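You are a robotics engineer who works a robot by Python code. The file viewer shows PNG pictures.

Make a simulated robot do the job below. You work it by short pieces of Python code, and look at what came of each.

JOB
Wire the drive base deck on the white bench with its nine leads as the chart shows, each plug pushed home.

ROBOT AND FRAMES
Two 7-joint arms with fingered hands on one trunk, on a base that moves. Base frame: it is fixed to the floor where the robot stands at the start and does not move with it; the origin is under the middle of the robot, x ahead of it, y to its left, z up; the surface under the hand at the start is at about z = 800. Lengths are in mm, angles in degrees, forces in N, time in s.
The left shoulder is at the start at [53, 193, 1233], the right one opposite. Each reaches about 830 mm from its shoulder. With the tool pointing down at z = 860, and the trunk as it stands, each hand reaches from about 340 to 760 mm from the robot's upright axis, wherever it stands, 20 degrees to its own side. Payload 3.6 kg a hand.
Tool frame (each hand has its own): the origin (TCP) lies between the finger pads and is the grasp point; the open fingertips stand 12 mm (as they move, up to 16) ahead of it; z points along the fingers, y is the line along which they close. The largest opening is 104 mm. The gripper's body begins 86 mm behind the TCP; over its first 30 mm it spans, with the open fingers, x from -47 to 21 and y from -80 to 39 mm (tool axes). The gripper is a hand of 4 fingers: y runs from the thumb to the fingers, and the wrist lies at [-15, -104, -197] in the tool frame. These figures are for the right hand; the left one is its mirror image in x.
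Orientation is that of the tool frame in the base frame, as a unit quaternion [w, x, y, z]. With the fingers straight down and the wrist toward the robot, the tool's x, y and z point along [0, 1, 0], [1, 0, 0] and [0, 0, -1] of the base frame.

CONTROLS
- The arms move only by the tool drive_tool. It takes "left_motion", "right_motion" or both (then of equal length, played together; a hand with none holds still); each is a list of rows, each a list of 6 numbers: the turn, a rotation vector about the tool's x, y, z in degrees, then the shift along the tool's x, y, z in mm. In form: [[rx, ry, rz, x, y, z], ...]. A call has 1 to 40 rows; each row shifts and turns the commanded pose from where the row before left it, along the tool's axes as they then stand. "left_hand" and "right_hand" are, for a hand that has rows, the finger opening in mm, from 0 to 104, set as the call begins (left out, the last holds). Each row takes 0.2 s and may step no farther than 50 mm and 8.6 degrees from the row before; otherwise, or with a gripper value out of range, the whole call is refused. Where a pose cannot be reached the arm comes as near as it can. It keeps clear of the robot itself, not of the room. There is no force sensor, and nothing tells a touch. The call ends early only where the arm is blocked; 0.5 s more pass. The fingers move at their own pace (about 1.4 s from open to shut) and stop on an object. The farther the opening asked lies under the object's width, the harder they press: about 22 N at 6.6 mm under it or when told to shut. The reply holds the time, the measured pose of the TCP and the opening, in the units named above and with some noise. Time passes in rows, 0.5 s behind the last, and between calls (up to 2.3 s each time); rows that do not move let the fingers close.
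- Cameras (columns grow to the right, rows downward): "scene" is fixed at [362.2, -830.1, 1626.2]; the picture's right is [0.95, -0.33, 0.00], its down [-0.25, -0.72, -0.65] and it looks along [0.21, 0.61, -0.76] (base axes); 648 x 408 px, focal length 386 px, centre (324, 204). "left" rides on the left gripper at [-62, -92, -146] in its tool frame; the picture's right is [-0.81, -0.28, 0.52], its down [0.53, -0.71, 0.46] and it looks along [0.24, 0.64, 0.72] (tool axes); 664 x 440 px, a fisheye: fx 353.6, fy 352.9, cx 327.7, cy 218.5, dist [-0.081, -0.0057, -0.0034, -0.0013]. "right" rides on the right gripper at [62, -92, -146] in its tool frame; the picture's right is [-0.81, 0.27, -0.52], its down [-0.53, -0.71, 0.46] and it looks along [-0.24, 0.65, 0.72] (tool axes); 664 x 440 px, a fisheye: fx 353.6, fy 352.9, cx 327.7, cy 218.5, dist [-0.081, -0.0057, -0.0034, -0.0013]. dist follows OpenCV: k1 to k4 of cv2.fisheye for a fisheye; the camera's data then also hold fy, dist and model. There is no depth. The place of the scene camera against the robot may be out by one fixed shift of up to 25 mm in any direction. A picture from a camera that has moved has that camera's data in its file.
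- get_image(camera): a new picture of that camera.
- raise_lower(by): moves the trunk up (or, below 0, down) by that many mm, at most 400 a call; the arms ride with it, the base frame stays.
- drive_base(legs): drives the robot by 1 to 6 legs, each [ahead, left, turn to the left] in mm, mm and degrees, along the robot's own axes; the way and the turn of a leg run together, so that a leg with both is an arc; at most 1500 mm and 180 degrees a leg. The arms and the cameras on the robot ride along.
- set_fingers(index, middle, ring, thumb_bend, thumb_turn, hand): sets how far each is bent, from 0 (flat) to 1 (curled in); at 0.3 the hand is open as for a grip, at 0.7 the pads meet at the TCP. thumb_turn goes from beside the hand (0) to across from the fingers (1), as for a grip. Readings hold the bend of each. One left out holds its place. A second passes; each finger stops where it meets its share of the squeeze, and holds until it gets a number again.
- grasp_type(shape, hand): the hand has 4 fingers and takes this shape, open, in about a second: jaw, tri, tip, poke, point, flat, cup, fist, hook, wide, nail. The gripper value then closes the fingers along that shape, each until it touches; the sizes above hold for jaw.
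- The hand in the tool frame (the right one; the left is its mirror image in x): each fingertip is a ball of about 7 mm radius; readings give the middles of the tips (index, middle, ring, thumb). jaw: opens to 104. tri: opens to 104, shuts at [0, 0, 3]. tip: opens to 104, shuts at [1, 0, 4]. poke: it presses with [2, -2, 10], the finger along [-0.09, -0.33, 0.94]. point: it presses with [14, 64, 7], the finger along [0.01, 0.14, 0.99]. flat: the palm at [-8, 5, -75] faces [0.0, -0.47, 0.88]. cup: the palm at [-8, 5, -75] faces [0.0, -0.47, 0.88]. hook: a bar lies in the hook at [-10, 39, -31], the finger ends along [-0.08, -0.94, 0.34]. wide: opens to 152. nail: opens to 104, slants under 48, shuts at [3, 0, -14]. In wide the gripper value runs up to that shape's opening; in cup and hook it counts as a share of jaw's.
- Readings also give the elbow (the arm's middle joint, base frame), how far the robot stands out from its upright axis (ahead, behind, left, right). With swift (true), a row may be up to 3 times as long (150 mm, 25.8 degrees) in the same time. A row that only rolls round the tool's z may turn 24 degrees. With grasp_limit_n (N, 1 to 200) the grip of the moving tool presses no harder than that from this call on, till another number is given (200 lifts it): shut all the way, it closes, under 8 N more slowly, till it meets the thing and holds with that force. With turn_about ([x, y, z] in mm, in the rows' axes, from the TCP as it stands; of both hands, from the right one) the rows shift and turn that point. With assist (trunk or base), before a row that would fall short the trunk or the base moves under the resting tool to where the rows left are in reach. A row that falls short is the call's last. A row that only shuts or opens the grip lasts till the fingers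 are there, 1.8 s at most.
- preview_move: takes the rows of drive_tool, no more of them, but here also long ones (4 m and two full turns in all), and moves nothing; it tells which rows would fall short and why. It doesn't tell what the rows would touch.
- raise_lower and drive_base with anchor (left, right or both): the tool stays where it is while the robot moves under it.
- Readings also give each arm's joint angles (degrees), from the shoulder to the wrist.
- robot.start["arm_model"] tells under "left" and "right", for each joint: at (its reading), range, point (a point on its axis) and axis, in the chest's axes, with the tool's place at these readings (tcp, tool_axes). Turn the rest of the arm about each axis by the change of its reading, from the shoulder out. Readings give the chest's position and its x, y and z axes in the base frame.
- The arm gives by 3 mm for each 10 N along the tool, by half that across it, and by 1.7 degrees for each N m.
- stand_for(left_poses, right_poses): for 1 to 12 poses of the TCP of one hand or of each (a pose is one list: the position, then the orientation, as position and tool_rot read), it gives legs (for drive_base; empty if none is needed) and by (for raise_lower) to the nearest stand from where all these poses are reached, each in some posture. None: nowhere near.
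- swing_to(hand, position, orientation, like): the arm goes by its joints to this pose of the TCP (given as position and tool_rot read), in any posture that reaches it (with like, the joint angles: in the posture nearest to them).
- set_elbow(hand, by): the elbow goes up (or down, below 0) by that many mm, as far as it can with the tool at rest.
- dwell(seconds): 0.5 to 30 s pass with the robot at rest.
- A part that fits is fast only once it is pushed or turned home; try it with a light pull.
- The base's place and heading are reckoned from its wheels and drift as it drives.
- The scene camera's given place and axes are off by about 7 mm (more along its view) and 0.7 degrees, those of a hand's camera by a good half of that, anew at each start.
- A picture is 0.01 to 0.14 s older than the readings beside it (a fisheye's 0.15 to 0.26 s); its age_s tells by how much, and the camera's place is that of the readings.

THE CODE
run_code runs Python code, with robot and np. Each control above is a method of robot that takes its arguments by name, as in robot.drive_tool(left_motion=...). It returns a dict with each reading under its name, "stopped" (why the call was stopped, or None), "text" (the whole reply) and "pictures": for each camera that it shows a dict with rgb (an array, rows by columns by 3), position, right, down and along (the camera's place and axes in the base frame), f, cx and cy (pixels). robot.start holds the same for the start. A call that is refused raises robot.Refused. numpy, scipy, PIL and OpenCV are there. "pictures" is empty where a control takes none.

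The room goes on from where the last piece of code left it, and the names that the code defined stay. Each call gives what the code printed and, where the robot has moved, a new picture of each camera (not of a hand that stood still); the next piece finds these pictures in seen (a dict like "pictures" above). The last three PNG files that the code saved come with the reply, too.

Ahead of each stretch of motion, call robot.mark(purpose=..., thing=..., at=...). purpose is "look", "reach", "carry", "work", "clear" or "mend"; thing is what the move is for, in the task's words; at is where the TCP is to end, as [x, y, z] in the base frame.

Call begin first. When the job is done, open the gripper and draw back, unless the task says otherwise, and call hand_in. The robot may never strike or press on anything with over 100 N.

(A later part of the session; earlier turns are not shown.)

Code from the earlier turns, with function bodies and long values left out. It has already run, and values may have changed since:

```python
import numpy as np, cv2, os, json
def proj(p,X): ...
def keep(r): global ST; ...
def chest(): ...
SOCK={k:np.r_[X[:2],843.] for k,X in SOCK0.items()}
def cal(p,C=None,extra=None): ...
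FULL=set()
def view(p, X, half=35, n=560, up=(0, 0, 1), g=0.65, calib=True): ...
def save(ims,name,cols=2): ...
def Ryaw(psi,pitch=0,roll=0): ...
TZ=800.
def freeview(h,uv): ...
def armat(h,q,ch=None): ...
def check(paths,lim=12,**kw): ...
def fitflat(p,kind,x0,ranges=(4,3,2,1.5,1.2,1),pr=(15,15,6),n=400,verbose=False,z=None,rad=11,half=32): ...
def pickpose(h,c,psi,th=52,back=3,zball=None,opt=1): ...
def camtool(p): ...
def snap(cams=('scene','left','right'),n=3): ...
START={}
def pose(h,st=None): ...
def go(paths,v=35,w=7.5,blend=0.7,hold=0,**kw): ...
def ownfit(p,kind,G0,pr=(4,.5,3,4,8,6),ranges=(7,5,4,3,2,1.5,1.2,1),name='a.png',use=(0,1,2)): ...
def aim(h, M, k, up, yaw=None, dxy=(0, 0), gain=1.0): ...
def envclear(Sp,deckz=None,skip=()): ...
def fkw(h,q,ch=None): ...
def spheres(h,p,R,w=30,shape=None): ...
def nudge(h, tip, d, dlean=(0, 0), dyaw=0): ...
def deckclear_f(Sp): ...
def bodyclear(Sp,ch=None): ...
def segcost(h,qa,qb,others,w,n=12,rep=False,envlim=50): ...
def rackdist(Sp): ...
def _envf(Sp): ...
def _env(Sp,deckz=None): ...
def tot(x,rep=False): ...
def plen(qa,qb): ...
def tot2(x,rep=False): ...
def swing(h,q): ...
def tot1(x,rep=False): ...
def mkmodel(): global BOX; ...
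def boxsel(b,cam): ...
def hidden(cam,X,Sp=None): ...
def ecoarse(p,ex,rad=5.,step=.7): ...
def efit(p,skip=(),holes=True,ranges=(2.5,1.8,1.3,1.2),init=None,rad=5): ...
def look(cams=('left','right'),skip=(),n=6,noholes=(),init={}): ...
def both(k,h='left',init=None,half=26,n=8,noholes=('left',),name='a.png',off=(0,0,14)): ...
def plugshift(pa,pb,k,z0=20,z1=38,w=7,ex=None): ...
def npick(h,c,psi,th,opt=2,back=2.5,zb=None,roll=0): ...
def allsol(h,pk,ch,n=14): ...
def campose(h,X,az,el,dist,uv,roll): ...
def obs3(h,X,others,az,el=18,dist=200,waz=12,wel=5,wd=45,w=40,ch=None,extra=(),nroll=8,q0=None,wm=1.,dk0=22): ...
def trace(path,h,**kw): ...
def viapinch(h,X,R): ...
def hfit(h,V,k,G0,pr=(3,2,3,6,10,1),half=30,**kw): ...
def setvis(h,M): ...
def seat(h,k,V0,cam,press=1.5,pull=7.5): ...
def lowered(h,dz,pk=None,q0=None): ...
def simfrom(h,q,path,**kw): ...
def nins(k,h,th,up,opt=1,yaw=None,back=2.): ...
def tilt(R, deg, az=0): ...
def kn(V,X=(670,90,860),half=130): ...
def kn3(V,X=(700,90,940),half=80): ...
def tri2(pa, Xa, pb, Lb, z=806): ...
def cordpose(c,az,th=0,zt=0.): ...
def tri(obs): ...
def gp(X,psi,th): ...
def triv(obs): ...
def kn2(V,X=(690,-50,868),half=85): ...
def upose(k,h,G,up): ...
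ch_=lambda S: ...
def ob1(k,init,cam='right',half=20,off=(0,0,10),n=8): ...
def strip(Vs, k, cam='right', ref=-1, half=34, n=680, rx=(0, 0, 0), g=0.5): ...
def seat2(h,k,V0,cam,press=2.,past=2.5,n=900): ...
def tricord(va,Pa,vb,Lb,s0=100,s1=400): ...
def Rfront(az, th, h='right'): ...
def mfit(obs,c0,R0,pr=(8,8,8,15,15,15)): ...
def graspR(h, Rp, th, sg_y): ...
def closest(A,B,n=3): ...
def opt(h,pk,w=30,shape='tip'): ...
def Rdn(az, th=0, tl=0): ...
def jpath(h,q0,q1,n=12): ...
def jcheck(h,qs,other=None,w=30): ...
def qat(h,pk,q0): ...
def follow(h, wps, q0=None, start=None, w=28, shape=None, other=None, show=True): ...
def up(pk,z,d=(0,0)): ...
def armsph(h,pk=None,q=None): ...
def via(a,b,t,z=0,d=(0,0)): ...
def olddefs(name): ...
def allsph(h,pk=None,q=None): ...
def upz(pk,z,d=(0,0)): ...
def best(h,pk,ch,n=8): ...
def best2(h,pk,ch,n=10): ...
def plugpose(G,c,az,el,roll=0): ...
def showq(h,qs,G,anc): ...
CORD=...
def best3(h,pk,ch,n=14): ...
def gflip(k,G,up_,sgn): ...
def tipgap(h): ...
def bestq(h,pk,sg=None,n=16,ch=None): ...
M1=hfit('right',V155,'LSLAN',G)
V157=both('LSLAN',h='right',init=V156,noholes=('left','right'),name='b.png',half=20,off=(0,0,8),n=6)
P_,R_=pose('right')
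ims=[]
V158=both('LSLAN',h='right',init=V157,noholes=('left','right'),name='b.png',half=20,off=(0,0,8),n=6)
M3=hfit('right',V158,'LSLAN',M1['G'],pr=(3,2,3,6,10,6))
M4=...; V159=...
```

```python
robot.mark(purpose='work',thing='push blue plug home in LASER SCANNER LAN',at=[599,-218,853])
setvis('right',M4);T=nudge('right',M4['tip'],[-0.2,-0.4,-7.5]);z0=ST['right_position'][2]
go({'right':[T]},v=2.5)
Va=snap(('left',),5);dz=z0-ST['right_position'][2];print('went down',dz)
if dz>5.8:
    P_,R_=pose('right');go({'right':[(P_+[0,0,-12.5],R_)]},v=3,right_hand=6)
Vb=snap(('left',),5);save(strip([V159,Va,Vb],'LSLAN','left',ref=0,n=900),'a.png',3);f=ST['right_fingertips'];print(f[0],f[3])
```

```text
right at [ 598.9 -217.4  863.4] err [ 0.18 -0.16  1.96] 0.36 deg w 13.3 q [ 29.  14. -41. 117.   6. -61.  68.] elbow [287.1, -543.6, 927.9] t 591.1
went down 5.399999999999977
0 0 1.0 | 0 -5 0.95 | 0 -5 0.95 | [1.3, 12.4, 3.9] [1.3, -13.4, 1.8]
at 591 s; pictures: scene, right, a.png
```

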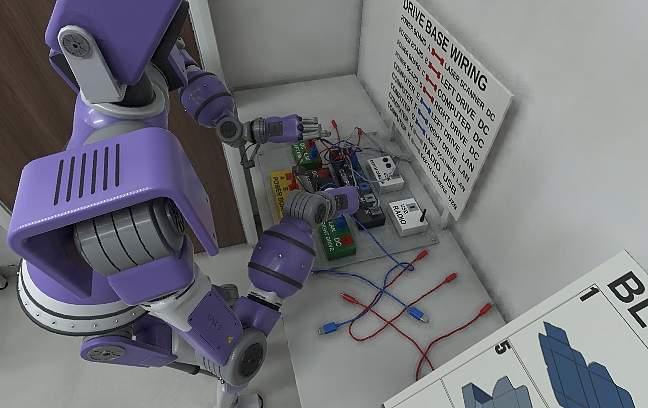

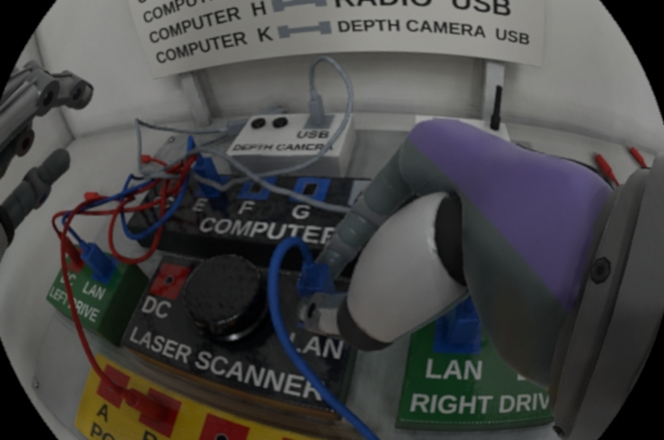

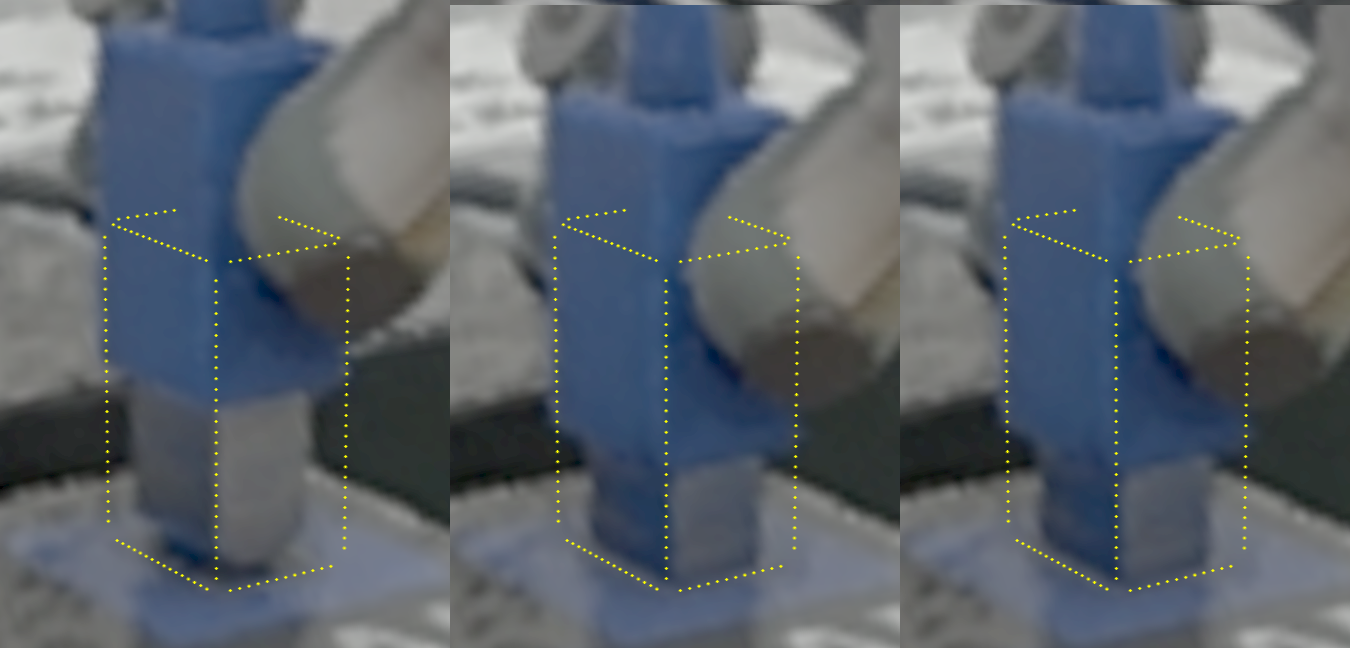

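```python
P_,R_=pose('right');go({'right':[(P_+[0,0,-13],R_)]},v=3,right_hand=6)
Vb=snap(('left',),5);save(strip([V159,Va,Vb],'LSLAN','left',ref=0,n=900),'a.png',3);f=ST['right_fingertips'];print(f[0],f[3])
```

```text
right at [ 600.2 -218.   852.9] err [ 1.48 -0.76  4.46] 0.64 deg w 12.9 q [ 28.  14. -41. 115.   6. -58.  68.] elbow [285.9, -544.6, 926.6] t 593.0
0 0 1.0 | 0 -5 0.95 | -5 -7 0.86 | [1.0, 10.9, 2.5] [1.8, -12.3, 1.3]
at 593 s; pictures: scene, right, a.png
```

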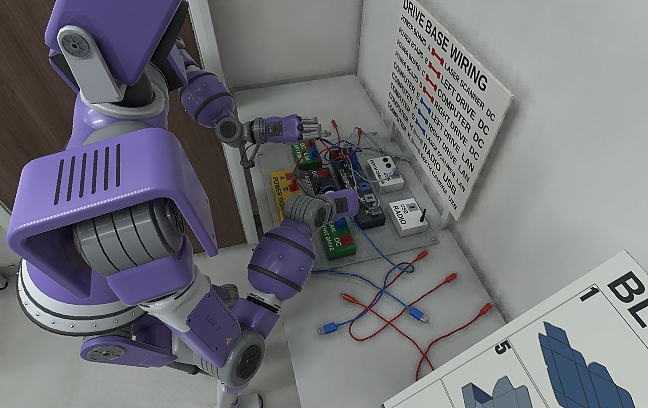

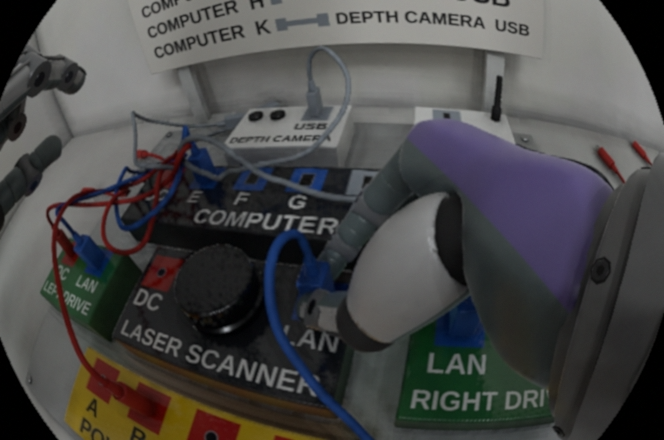

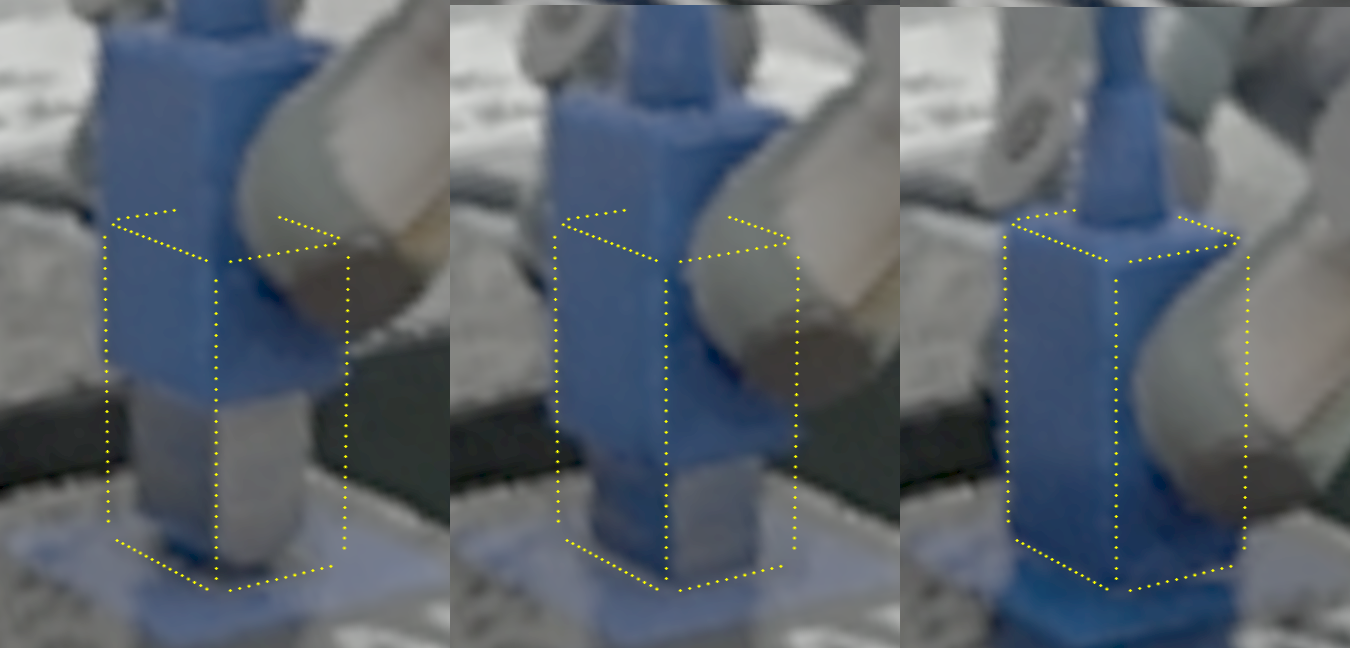

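```python
Vd,Ve=seat2('right','LSLAN',V159,'left',press=2,past=4.0)
Vs=snap(('scene',),8)
x,im,P_=fitflat(Vs['scene'],'LAN',(667,-545,-60),n=500,rad=8);print(x);xB=x
save([im,view(V159['right'],SOCK['G']+[0,10,5],70,500)['rgb'],view(V159['left'],SOCK['G']+[0,10,5],70,500)['rgb']],'b.png',3)
```

```text
right at [ 599.9 -218.   852.7] err [ 1.18 -0.76  6.26] 0.85 deg w 12.9 q [ 28.  14. -41. 115.   5. -58.  68.] elbow [284.4, -541.6, 926.0] t 593.8
right at [ 599.4 -217.2  855.8] err [ 0.68  0.04 -0.9 ] 0.34 deg w 12.5 q [ 28.  14. -41. 116.   5. -60.  68.] elbow [284.4, -541.2, 924.6] t 595.1
0 0 1.0 | -6 -6 0.86 | 6 -3 0.85 | [ 667.93 -545.13  -58.88]
at 595 s; pictures: scene, a.png, b.png
```

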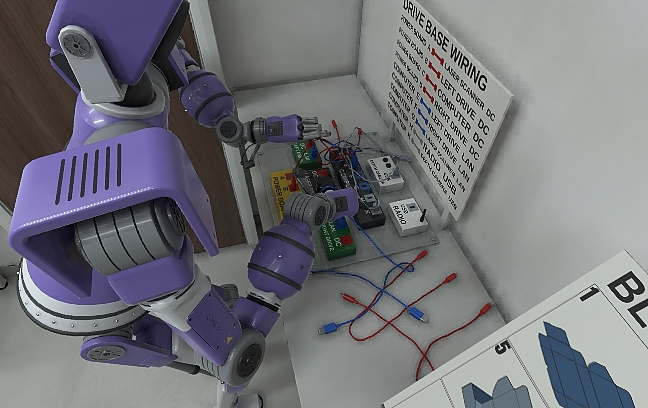

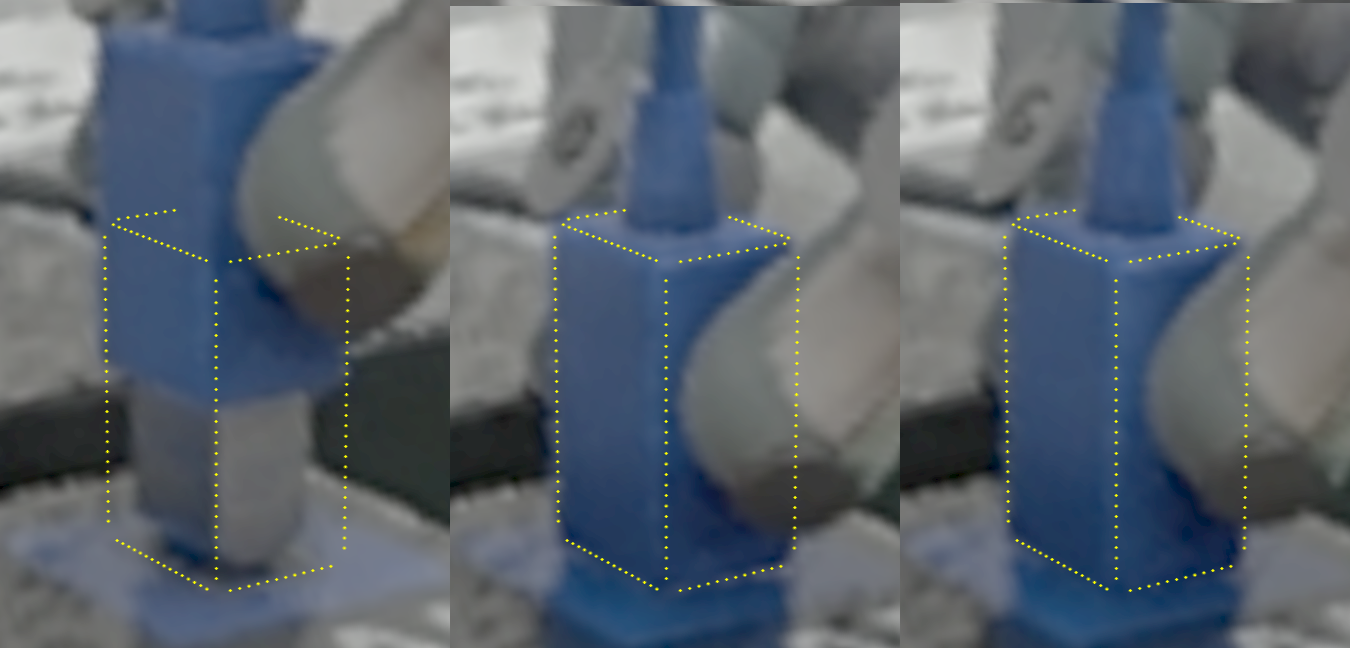

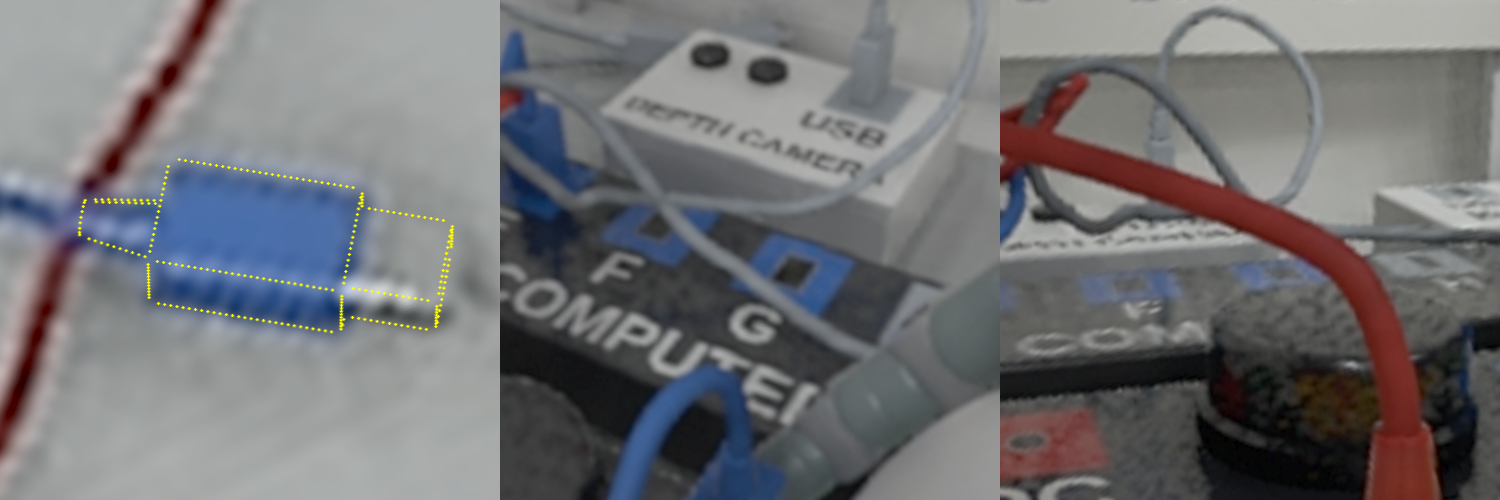

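```python
FULL.add('LSLAN');mkmodel()
cB=np.array([xB[0],xB[1],807.5]);pk=pickpose('right',cB,xB[2],50,back=2.5,zball=TZ+7.9);hvp=upz(pk,34)
START.pop('right',None);PR,RR=pose('right')
ap=[(PR+[0,-8,25],RR),(PR+[10,-45,85],RR),via((PR+[10,-45,85],RR),hvp,.55,50,(20,0)),hvp]
q,*_=follow('right',ap,other=allsph('left'));ok=check({'right':ap[1:]})
robot.mark(purpose='clear',thing='blue plug in LASER SCANNER LAN',at=ap[1][0].round().tolist())
keep(robot.drive_tool(right_motion=[[0]*6],right_hand=26));START.pop('right',None)
go({'right':ap[:2]},v=20)
Vr=snap(('left','scene','right'),5);save(strip([V159,Ve,Vr],'LSLAN','left',ref=0,n=700),'b.png',3)
```

```text
n 18 err 0.1 margin 15 {'poster': 5, 'bench': 33, 'deck': -6} body 86 other 102 q [ 47  49 -61 117 -15 -72  23] elbow [ 337. -706. 1033.]
right max err 0.1 q end [ 47.  49. -62. 117. -15. -73.  23.] elbow [ 337. -706. 1033.] wrist [ 503. -474.  984.]
  clear {'left': 622, 'door': 556, 'back': 180, 'chart': 140, 'poster': 4, 'bench': 33, 'deck': -7} q6 max 88 worst elbow y -719
rows 18 between arms 101
NOT OK: every row is in reach
right at [ 610.1 -261.8  939.7] err [ 0.7  0.4 -1.1] 0.38 deg w 28.5 q [ 35.  18. -35. 128.  16. -75.  68.] elbow [323.1, -570.6, 941.4] t 598.5
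0 0 1.0 | 5 -3 0.85 | 3 -5 0.91 |
at 599 s; pictures: scene, right, b.png
```

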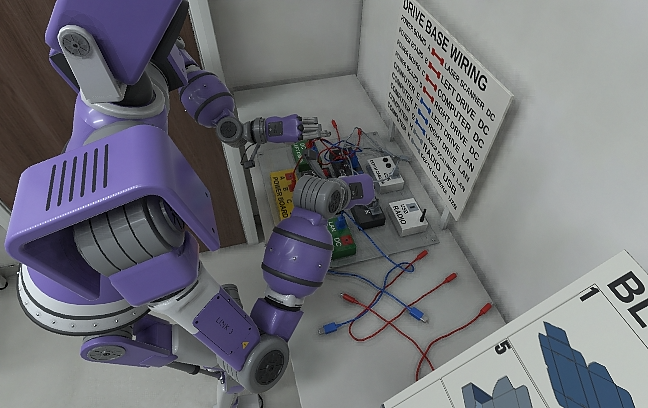

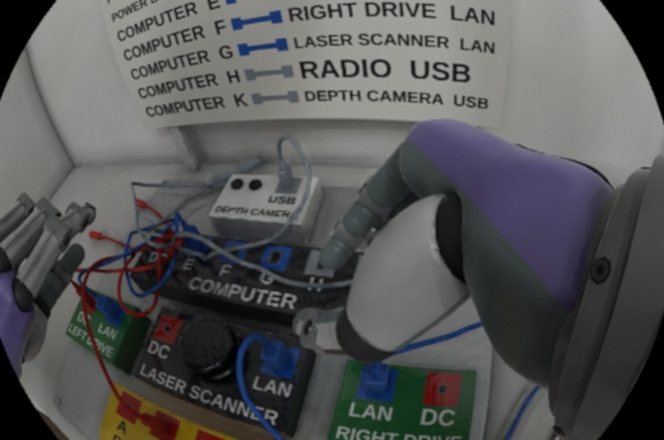

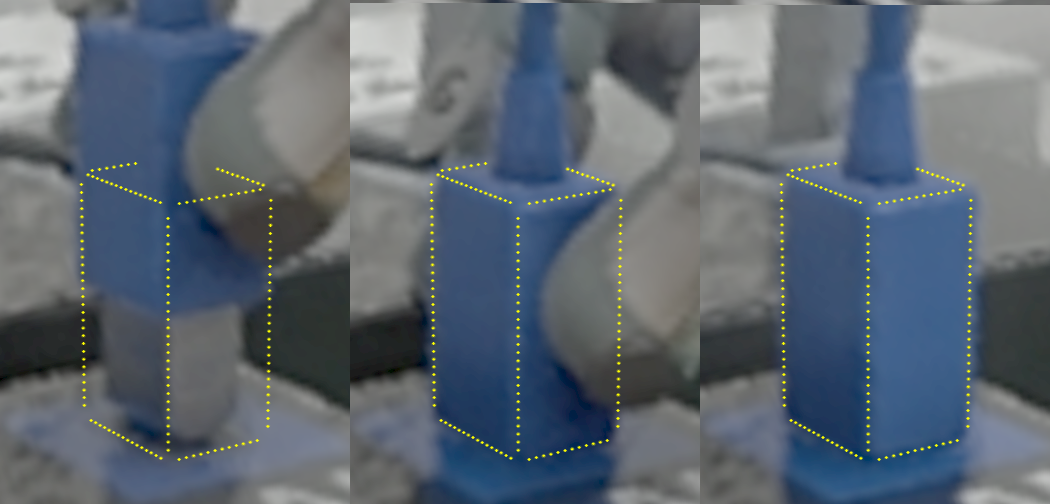

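```python
qh=qat('right',hvp,[25,28,-28,117,-25,-80,0]);qs=jpath('right',ST['right_joint angles'],qh);jcheck('right',qs);print('body',min(bodyclear(armat('right',q_)[:7],chest()) for q_ in qs))
S=np.vstack([np.r_[spheres('right',*fkw('right',q_),26),armat('right',q_)] for q_ in qs[1:]]);e=envclear(S)
if min(e['poster'],e['deck'],e['bench'])>15:
    robot.mark(purpose='reach',thing='second blue LAN lead, plug for G',at=pk[0].round().tolist())
    swing('right',qh)
    V160=snap(n=5)
    x,im,P_=fitflat(V160['right'],'LAN',xB,n=500,rad=4);print(x,freeview('right',proj(cal(V160['right']),P_)));save([im],'a.png',1)
    print(cal(V160['right'])['position'])
```

```text
q [ 25.  33. -31. 116. -19. -65.  -2.] err 0.1 elbow [ 269. -644.  962.]
tcp [[610, -261, 940], [626, -302, 910], [639, -347, 885], [649, -395, 865], [657, -444, 851], [662, -494, 845], [665, -541, 846]]
{'left': 683, 'door': 603, 'back': 175, 'chart': 148, 'poster': 98, 'bench': 29, 'deck': 14} other 124
body 126.90486652705886
stopped None q [ 25.  32. -30. 116. -20. -65.  -4.] pos [665.0, -541.0, 846.8] elbow [266.6, -639.8, 959.5] t 600.5
[ 669.26 -549.2   -59.03] 24.394479119749178
[ 513.84 -462.29  892.47]
at 600 s; pictures: scene, right, a.png
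```

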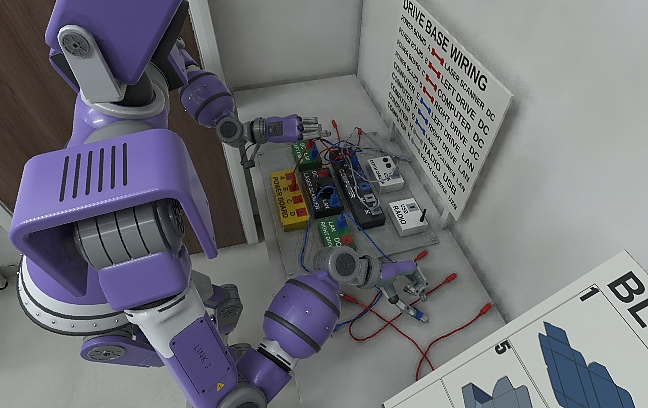

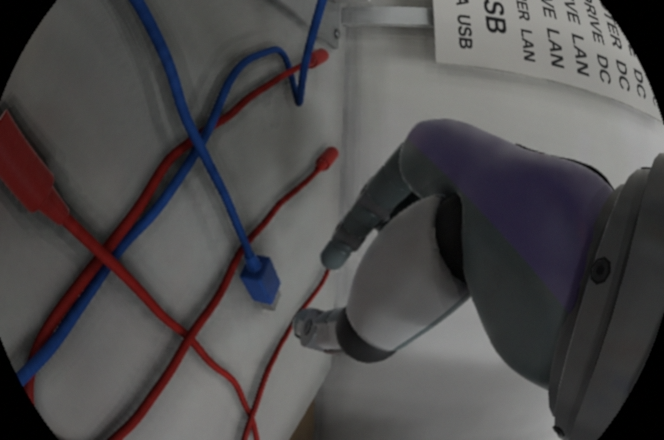

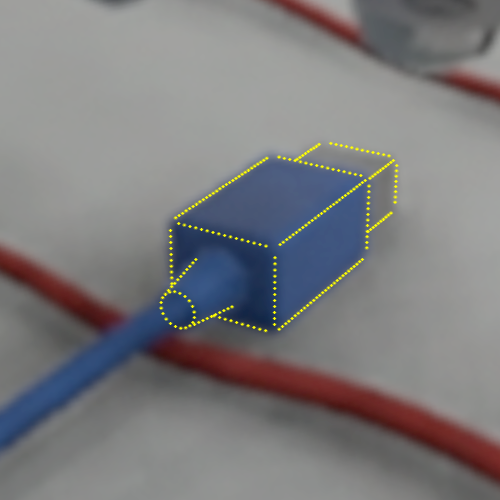

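```python
START['right']=camtool(V160['right'])
cB=np.array([668.0,-548.4,807.]);pk=pickpose('right',cB,-59,50,back=2.5,zball=TZ+7.2)
go({'right':[upz(pk,8),pk]},v=12)
keep(robot.drive_tool(right_motion=[[0]*6]*2,right_hand=9));print('gap',tipgap('right'))
Gn=(pk[1].T@(cB-pk[0]),pk[1].T@Ryaw(-59))
robot.mark(purpose='carry',thing='second blue LAN lead plug to socket G',at=(SOCK['G']+[0,0,40]).round().tolist())
go({'right':[upz(pk,30,(0,5))]},v=12);print('gap',tipgap('right'),ST['right_fingertips'])
V161=snap(('right',),6);G=ownfit(V161['right'],'LAN',Gn,name='a.png')
hv=gflip('G',G,20,1)
car=[plugpose(G,(650,-470,900),-70,-30),plugpose(G,(660,-320,950),-85,-70),upz(hv,45,(-5,-10)),hv]
qi,*_=follow('right',car,w=14);oI=allsph('right',hv,qi)
res=[obs3('left',SOCK['G'],[oI,CORD],az,el=26,dist=210,waz=10,wel=4) for az in (-20,-45)]
```

```text
right at [ 665.6 -543.5  811. ] err [0.27 0.46 0.1 ] 0.28 deg w 27.6 q [ 23.  30. -30. 110. -24. -59.   0.] elbow [260.3, -632.7, 954.7] t 601.6
gap 26.1
right at [ 666.2 -539.   839.7] err [ 0.87 -0.04 -1.2 ] 0.32 deg w 12.6 q [ 24.  31. -30. 116. -21. -64.  -3.] elbow [267.6, -636.4, 957.0] t 604.4
gap 27.1 [[0.6, 12.1, 3.3], [-8.2, -3.3, -55.9], [-25.0, -5.1, -63.4], [0.5, -15.0, 3.1]]
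x [ 1.15 -0.5  -0.49 -1.71  1.5   6.02] 
sd [0.65 0.42 0.25 0.66 0.35 0.92] inl [80] med res 0.34
G [-0.71 -0.5   7.67] axis [-0.62 -0.03  0.78] y [-0.1   0.99 -0.04]
n 17 err 0.2 margin 7 {'bench': 30, 'deck': 28} body 30 other 999 q [ 35 -16 -15  97  12 -66  23] elbow [ 324. -395.  944.]
J 1.8 az/el/d -23 28 250 uv [529. 237.] tcp [ 673. -124.  968.] cam [491. -98. 958.] q [  53.   69.  -67.  128.  138.   34. -123.] elbow [ 314.  181. 1117.] env 53 deck 49 other 32 body 212 turn 15
J 1.5 az/el/d -23 27 255 uv [561. 236.] tcp [ 665. -113.  985.] cam [485. -94. 955.] q [  48.   71.  -65.  129.  122.   38. -110.] elbow [ 301.  186. 1120.] env 51 deck 49 other 33 body 211 turn 7
J 1.5 az/el/d -22 27 257 uv [570. 259.] tcp [ 660. -115.  990.] cam [481. -98. 955.] q [  46.   71.  -65.  129.  116.   40. -102.] elbow [ 297.  186. 1119.] env 50 deck 49 other 33 body 211 turn 6
J 0.7 az/el/d -45 26 224 uv [555. 293.] tcp [ 701. -142.  972.] cam [550. -43. 937.] q [ 68.  67. -79. 104.  42.  28. -18.] elbow [ 344.  176. 1130.] env 61 deck 43 other 34 body 273 turn 31
J 0.5 az/el/d -46 26 221 uv [578. 129.] tcp [731. -79. 973.] cam [556. -42. 936.] q [ 53.  68. -63. 111.  98.  24. -84.] elbow [ 318.  179. 1114.] env 55 deck 39 other 35 body 268 turn 11
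J 2.6 az/el/d -41 28 253 uv [525. 234.] tcp [ 604. -202.  950.] cam [524. -37. 958.] q [  57.   70.  -71.  128.   67.   -8. -123.] elbow [ 317.  184. 1127.] env 54 deck 31 other 33 body 213 turn 86
at 604 s; pictures: scene, right, a.png
```

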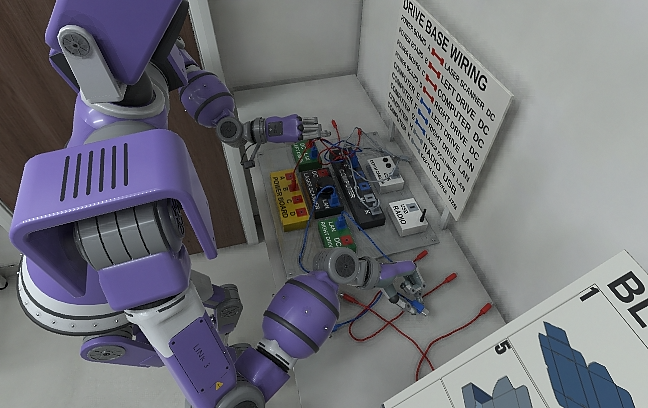

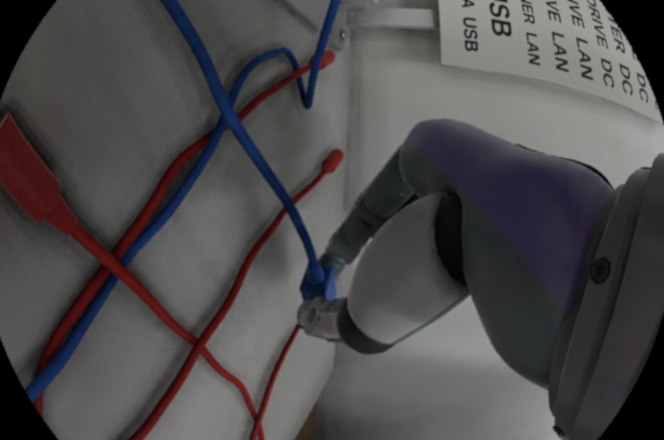

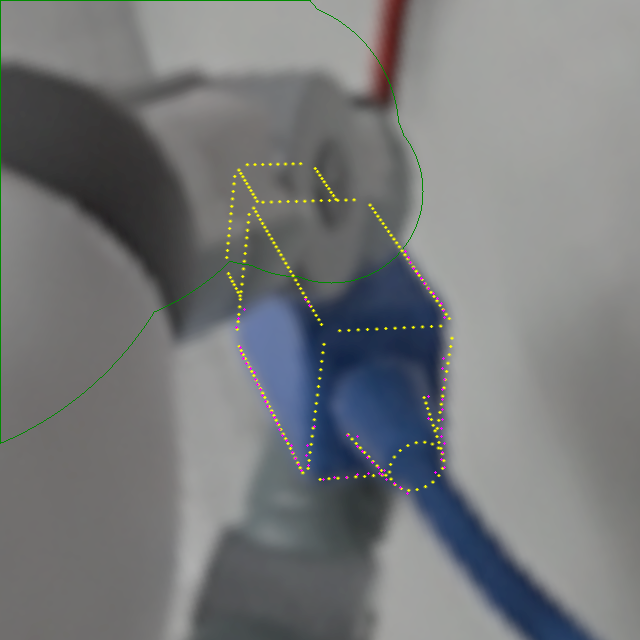

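```python
OL_=res[0];pth={'left':[OL_[2]],'right':car[:3]}
if check(pth):
    go(pth,v=26);print(tipgap('right'))
    V162=snap(n=4)
    save([view(V162['left'],SOCK['G']+[0,0,35],85,700)['rgb'],view(V162['right'],SOCK['G']+[0,0,15],85,700)['rgb']],'a.png')
```

```text
left max err 0.2 q end [  46.   71.  -65.  129.  116.   40. -102.] elbow [ 298.  186. 1120.] wrist [ 453.  -37. 1019.]
  clear {'left': 168, 'door': 50, 'back': 211, 'chart': 168, 'poster': 578, 'bench': 90, 'deck': 56} q6 max 54 worst elbow y 194
right max err 0.1 q end [ 37. -16. -14. 105.  11. -75.  25.] elbow [ 333. -393.  948.] wrist [ 587. -338. 1077.]
  clear {'left': 595, 'door': 571, 'back': 147, 'chart': 105, 'poster': 86, 'bench': 30, 'deck': 46} q6 max 100 worst elbow y -717
rows 16 between arms 73
left at [ 659.2 -114.6  989. ] err [-1.11 -0.04 -0.94] 0.24 deg w 30.0 q [  49.   72.  -68.  130.  116.   41. -101.] elbow [300.9, 184.3, 1125.4] t 608.3
right at [ 690.2 -199.4  937.2] err [ 1.06 -1.21  2.01] 0.20 deg w 10.0 q [ 52.  12. -42. 105.  24. -65.  60.] elbow [401.9, -534.5, 971.2] t 608.3
27.7
at 608 s; pictures: scene, right, left, a.png
```

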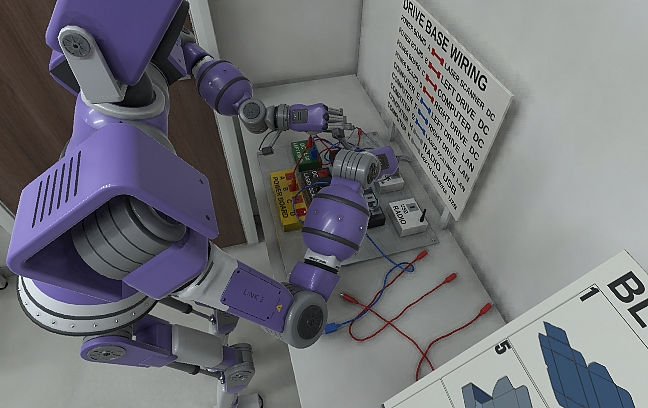

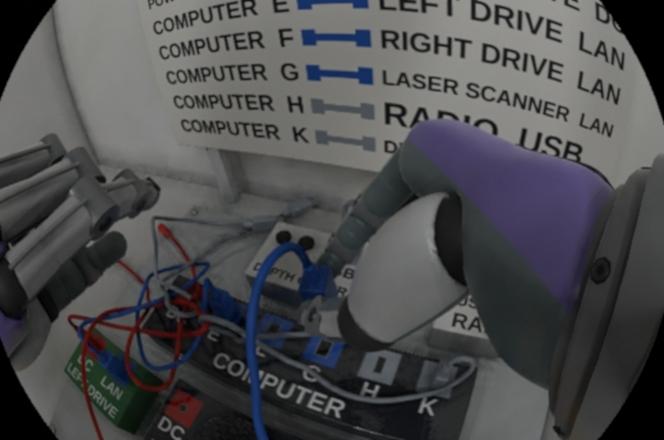

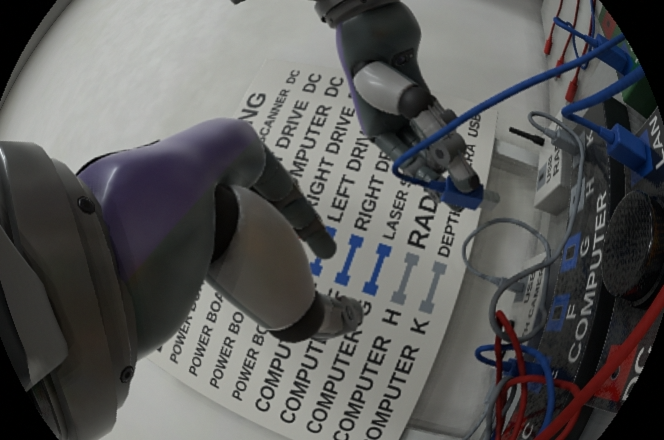

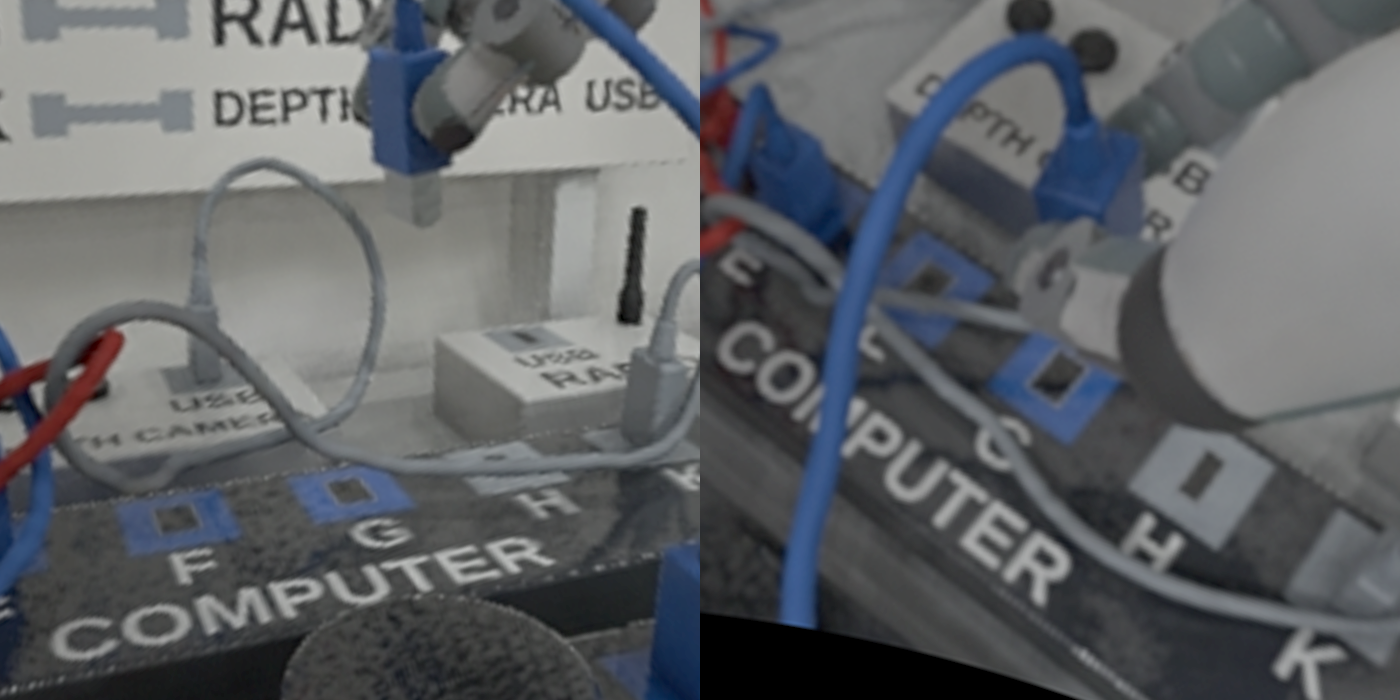

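```python
for c in ('left','right'): efit(V162[c],('G',),c=='right')
va=view(cal(V162['left'],extra=V162['left']['pnp']),SOCK['G']+[0,0,35],85,700,calib=False);vb=view(cal(V162['right'],extra=V162['right']['pnp']),SOCK['G']+[0,0,15],85,700,calib=False)
print('DEP strand',tricord(vb,[(190,298),(240,307),(290,317),(328,325)],va,[(110,480),(150,482),(185,460),(250,440),(320,425),(355,400),(375,340)])-np.r_[SOCK['G'],0])
print('K strand',tricord(vb,[(130,268),(190,322),(250,385),(300,435),(350,515),(430,575),(520,608)],va,[(140,310),(200,325),(250,370),(300,425),(360,458),(450,468),(560,462),(660,450)])-np.r_[SOCK['G'],0])
G=ownfit(V162['right'],'LAN',G,name='c.png');print(ST['right_fingertips'])
```

```text
left 0 510 med 0.37 [ 0.05  0.08  0.15  0.28 -0.92  3.21] sd [0.22 0.28 0.29]
right 1 518 med 0.26 [0.01 0.26 0.09 0.58 1.8  0.25] sd [0.38 0.38 0.26]
DEP strand [[-11.44  38.99  19.67   0.1 ]
 [ -6.44  27.69  18.57   0.2 ]
 [ -1.14  16.69  16.57   0.5 ]
 [  2.76   8.09  15.07   0.4 ]]
K strand [[-24.24  39.89  50.87   0.1 ]
 [-22.54  27.69  36.27   0.3 ]
 [-22.94  12.59  21.37   0.4 ]
 [-25.04  -2.61  15.37   0.1 ]
 [-34.84 -22.91  15.37   0.7 ]
 [-36.14 -44.81  13.17   0.2 ]
 [-30.34 -65.11   8.67   0.5 ]]
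x [ 0.51 -0.07  0.06  1.47 -8.27 -4.44] 
sd [0.58 0.39 0.26 0.48 0.47 0.75] inl [75] med res 0.28
G [-1.07 -0.59  8.04] axis [-0.73 -0.02  0.68] y [-0.03  1.   -0.01]
[[1.0, 12.7, 4.6], [-8.6, -3.3, -52.5], [-25.3, -5.8, -60.7], [0.5, -15.0, 3.1]]
at 608 s; pictures: c.png
```

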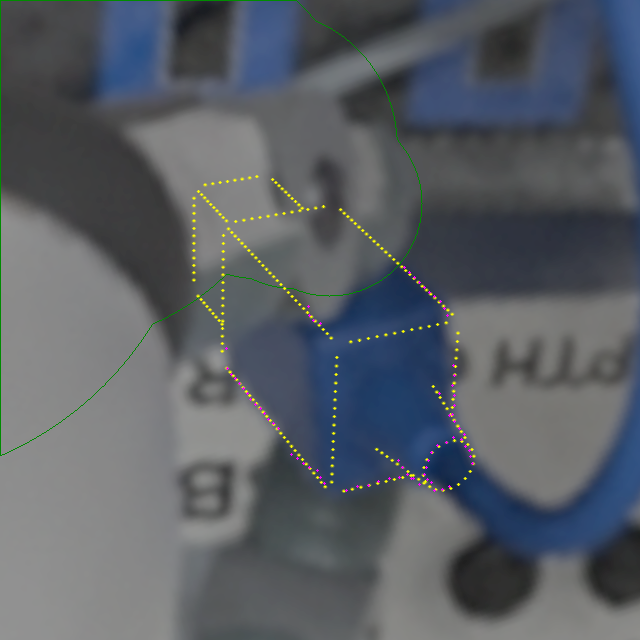

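```python
hv=gflip('G',G,24,1);hv=upz(hv,0,(-11,-7));follow('right',[hv,upz(hv,-36)],w=14,other=allsph('left'))
go({'right':[hv]},v=16)
V163=both('G',h='right',init=V162,noholes=('left','right'),name='b.png',half=36,off=(0,0,20),n=6)
M1=hfit('right',V163,'G',G,pr=(3,2,3,6,10,6))
```

```text
n 5 err 0.1 margin 35 {'bench': 45, 'deck': -19} body 120 other 74 q [ 41  12 -41  97  21 -45  61] elbow [ 352. -532.  943.]
right at [ 682.5 -195.3  895.5] err [-0.44  0.84  1.49] 0.32 deg w 10.0 q [ 42.  12. -40. 102.  21. -51.  62.] elbow [361.3, -532.0, 945.5] t 609.7
Traceback (most recent call last):
  File "code436", line 3, in <module>
    V163=both('G',h='right',init=V162,noholes=('left','right'),name='b.png',half=36,off=(0,0,20),n=6)
  File "code150", line 6, in both
    V=look(n=n,noholes=noholes,skip=(k,),init={c:init[c]['pnp'] for c in init} if init else {});ims=[]
                                                 ~~~~~~~^^^^^^^
KeyError: 'pnp'
at 610 s; pictures: scene, right
```

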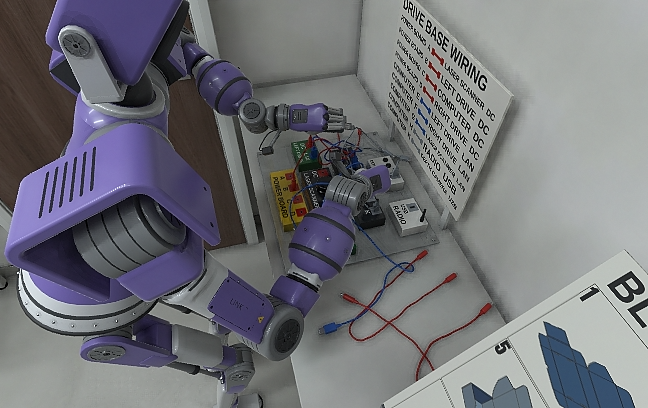

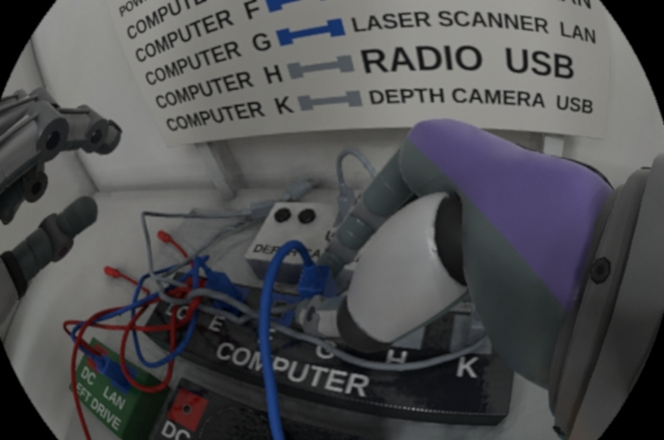

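```python
V162.pop('scene')
V163=both('G',h='right',init=V162,noholes=('left','right'),name='b.png',half=36,off=(0,0,20),n=6)
M1=hfit('right',V163,'G',G,pr=(3,2,3,6,10,6))
```

```text
left 0 494 med 0.37 [ 0.09  0.16  0.15 -0.   -1.15  3.24] sd [0.23 0.3  0.29]
right 0 520 med 0.28 [ 0.11  0.04 -0.05  0.28  2.09 -0.05] sd [0.21 0.36 0.3 ]
left picture right [-0.39 -0.92  0.  ] elev 23 px/mm 10.8
right picture right [ 0.57 -0.82  0.  ] elev 54 px/mm 10.8
x [-4.28 -2.17  1.69  4.54  2.91 -4.73] 
sd [0.06 0.08 0.04 0.33 0.19 0.41] inl [74, 141] med res 0.40
tip-socket [-11.24  -5.11  29.71] lean x,y deg [4.74 3.01] yaw 4.8 | G [ 0.98 -2.72  3.89] axis [-0.69  0.06  0.72] vis-kin [ 0.44  1.31 -0.19]
at 610 s; pictures: b.png, a.png
```

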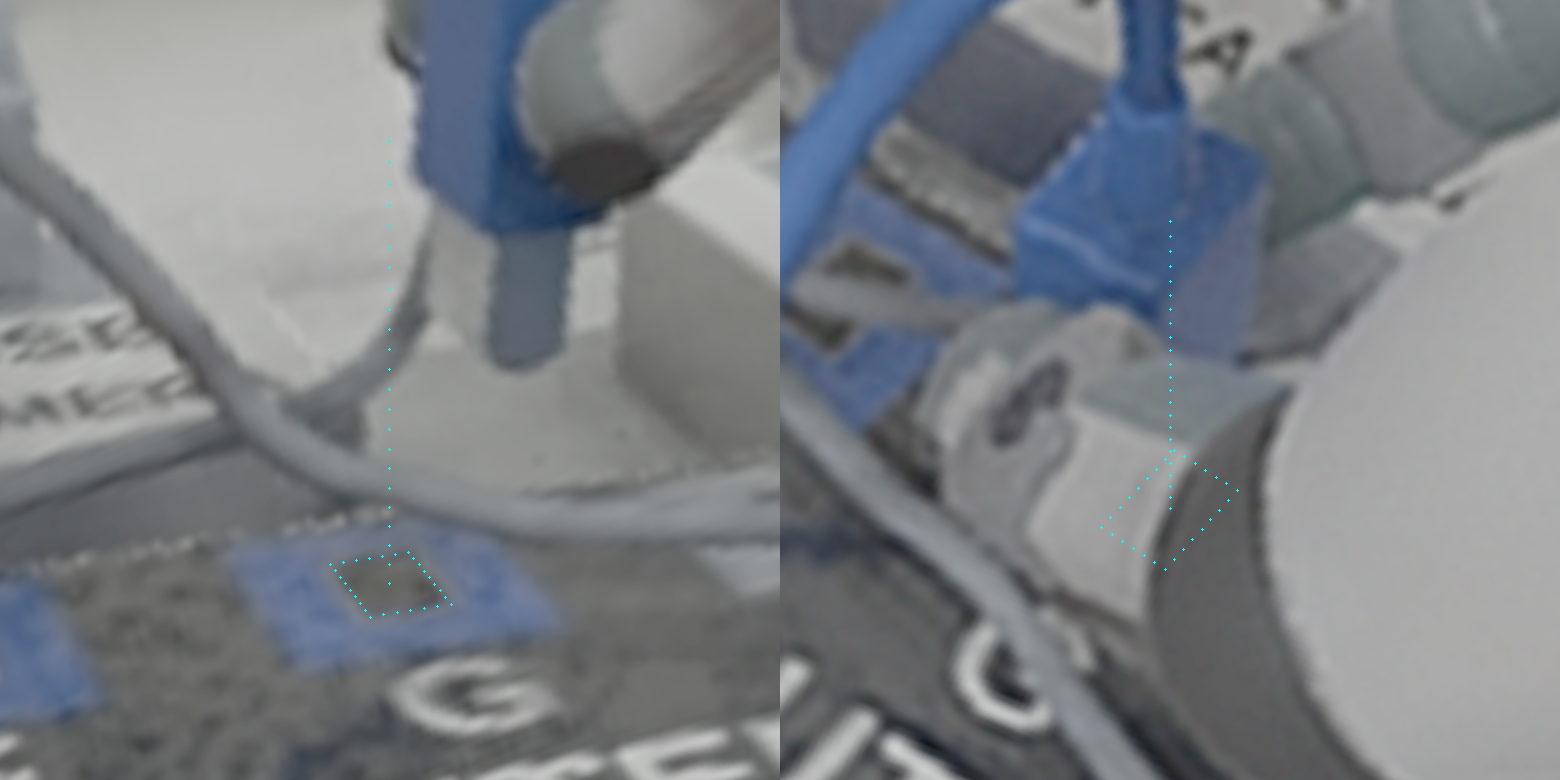

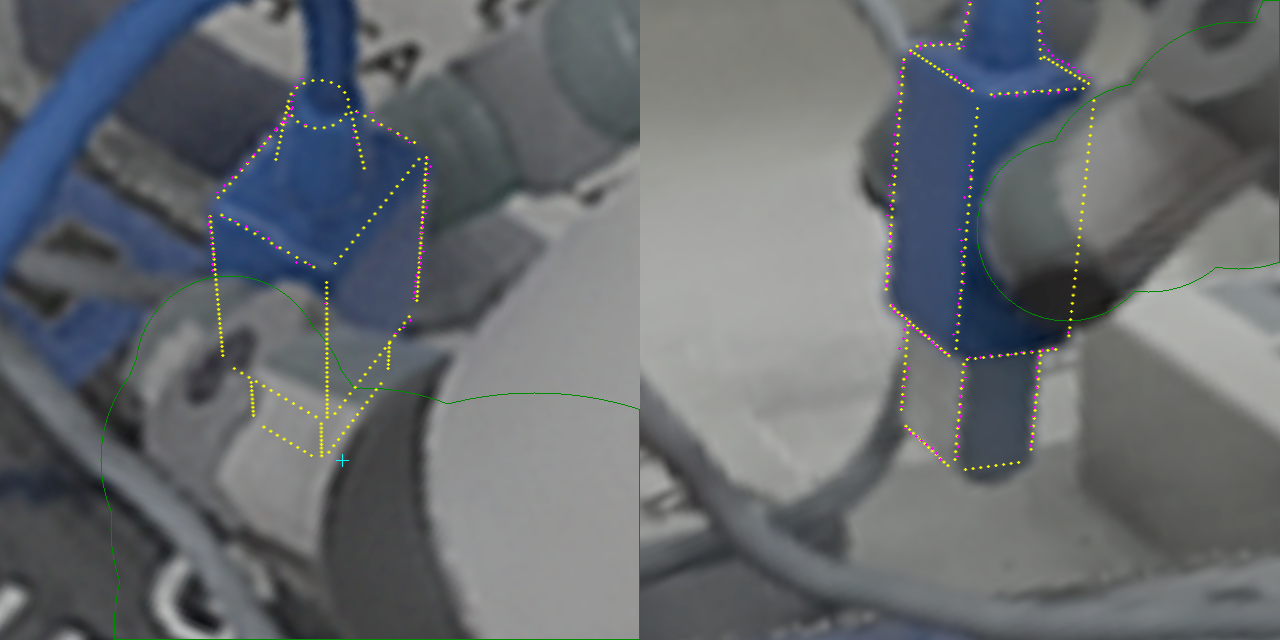

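```python
T=aim('right',M1,'G',3.5)
go({'right':[upz(T,8,(-11,-6)),upz(T,-0.5,(-11,-6)),upz(T,-.5,(9,4)),T]},v=7,w=3,blend=.3)
V164=both('G',h='right',init=V163,noholes=('left','right'),name='b.png',half=28,off=(0,0,12),n=6)
M2=hfit('right',V164,'G',M1['G'],pr=(3,2,3,6,10,6));print(ST['right_fingertips'])
```

```text
right at [ 695.8 -189.7  869.7] err [-0.26 -1.99  0.52] 0.16 deg w 8.0 q [ 47.  11. -46.  96.  16. -54.  73.] elbow [382.0, -525.6, 961.6] t 612.3
left 0 456 med 0.41 [-0.02  0.1   0.06  0.38 -0.78  2.6 ] sd [0.21 0.29 0.3 ]
right 0 572 med 0.33 [ 0.03  0.02 -0.05  0.56  2.13 -0.67] sd [0.2  0.31 0.29]
left picture right [-0.39 -0.92  0.  ] elev 24 px/mm 13.9
right picture right [ 0.52 -0.85  0.  ] elev 59 px/mm 13.9
x [ 0.5  -0.92  0.19  1.77  1.67 -0.37] 
sd [0.08 0.1  0.04 0.42 0.19 0.41] inl [73, 128] med res 0.37
tip-socket [-0.55  0.2   3.14] lean x,y deg [1.68 1.72] yaw 0.4 | G [ 0.42 -3.6   4.12] axis [-0.67  0.09  0.74] vis-kin [-0.06  1.58 -0.43]
[[1.0, 11.2, 5.4], [-7.6, -3.7, -52.0], [-25.1, -6.1, -60.4], [-1.0, -15.1, 3.2]]
at 612 s; pictures: scene, right, b.png, a.png
```

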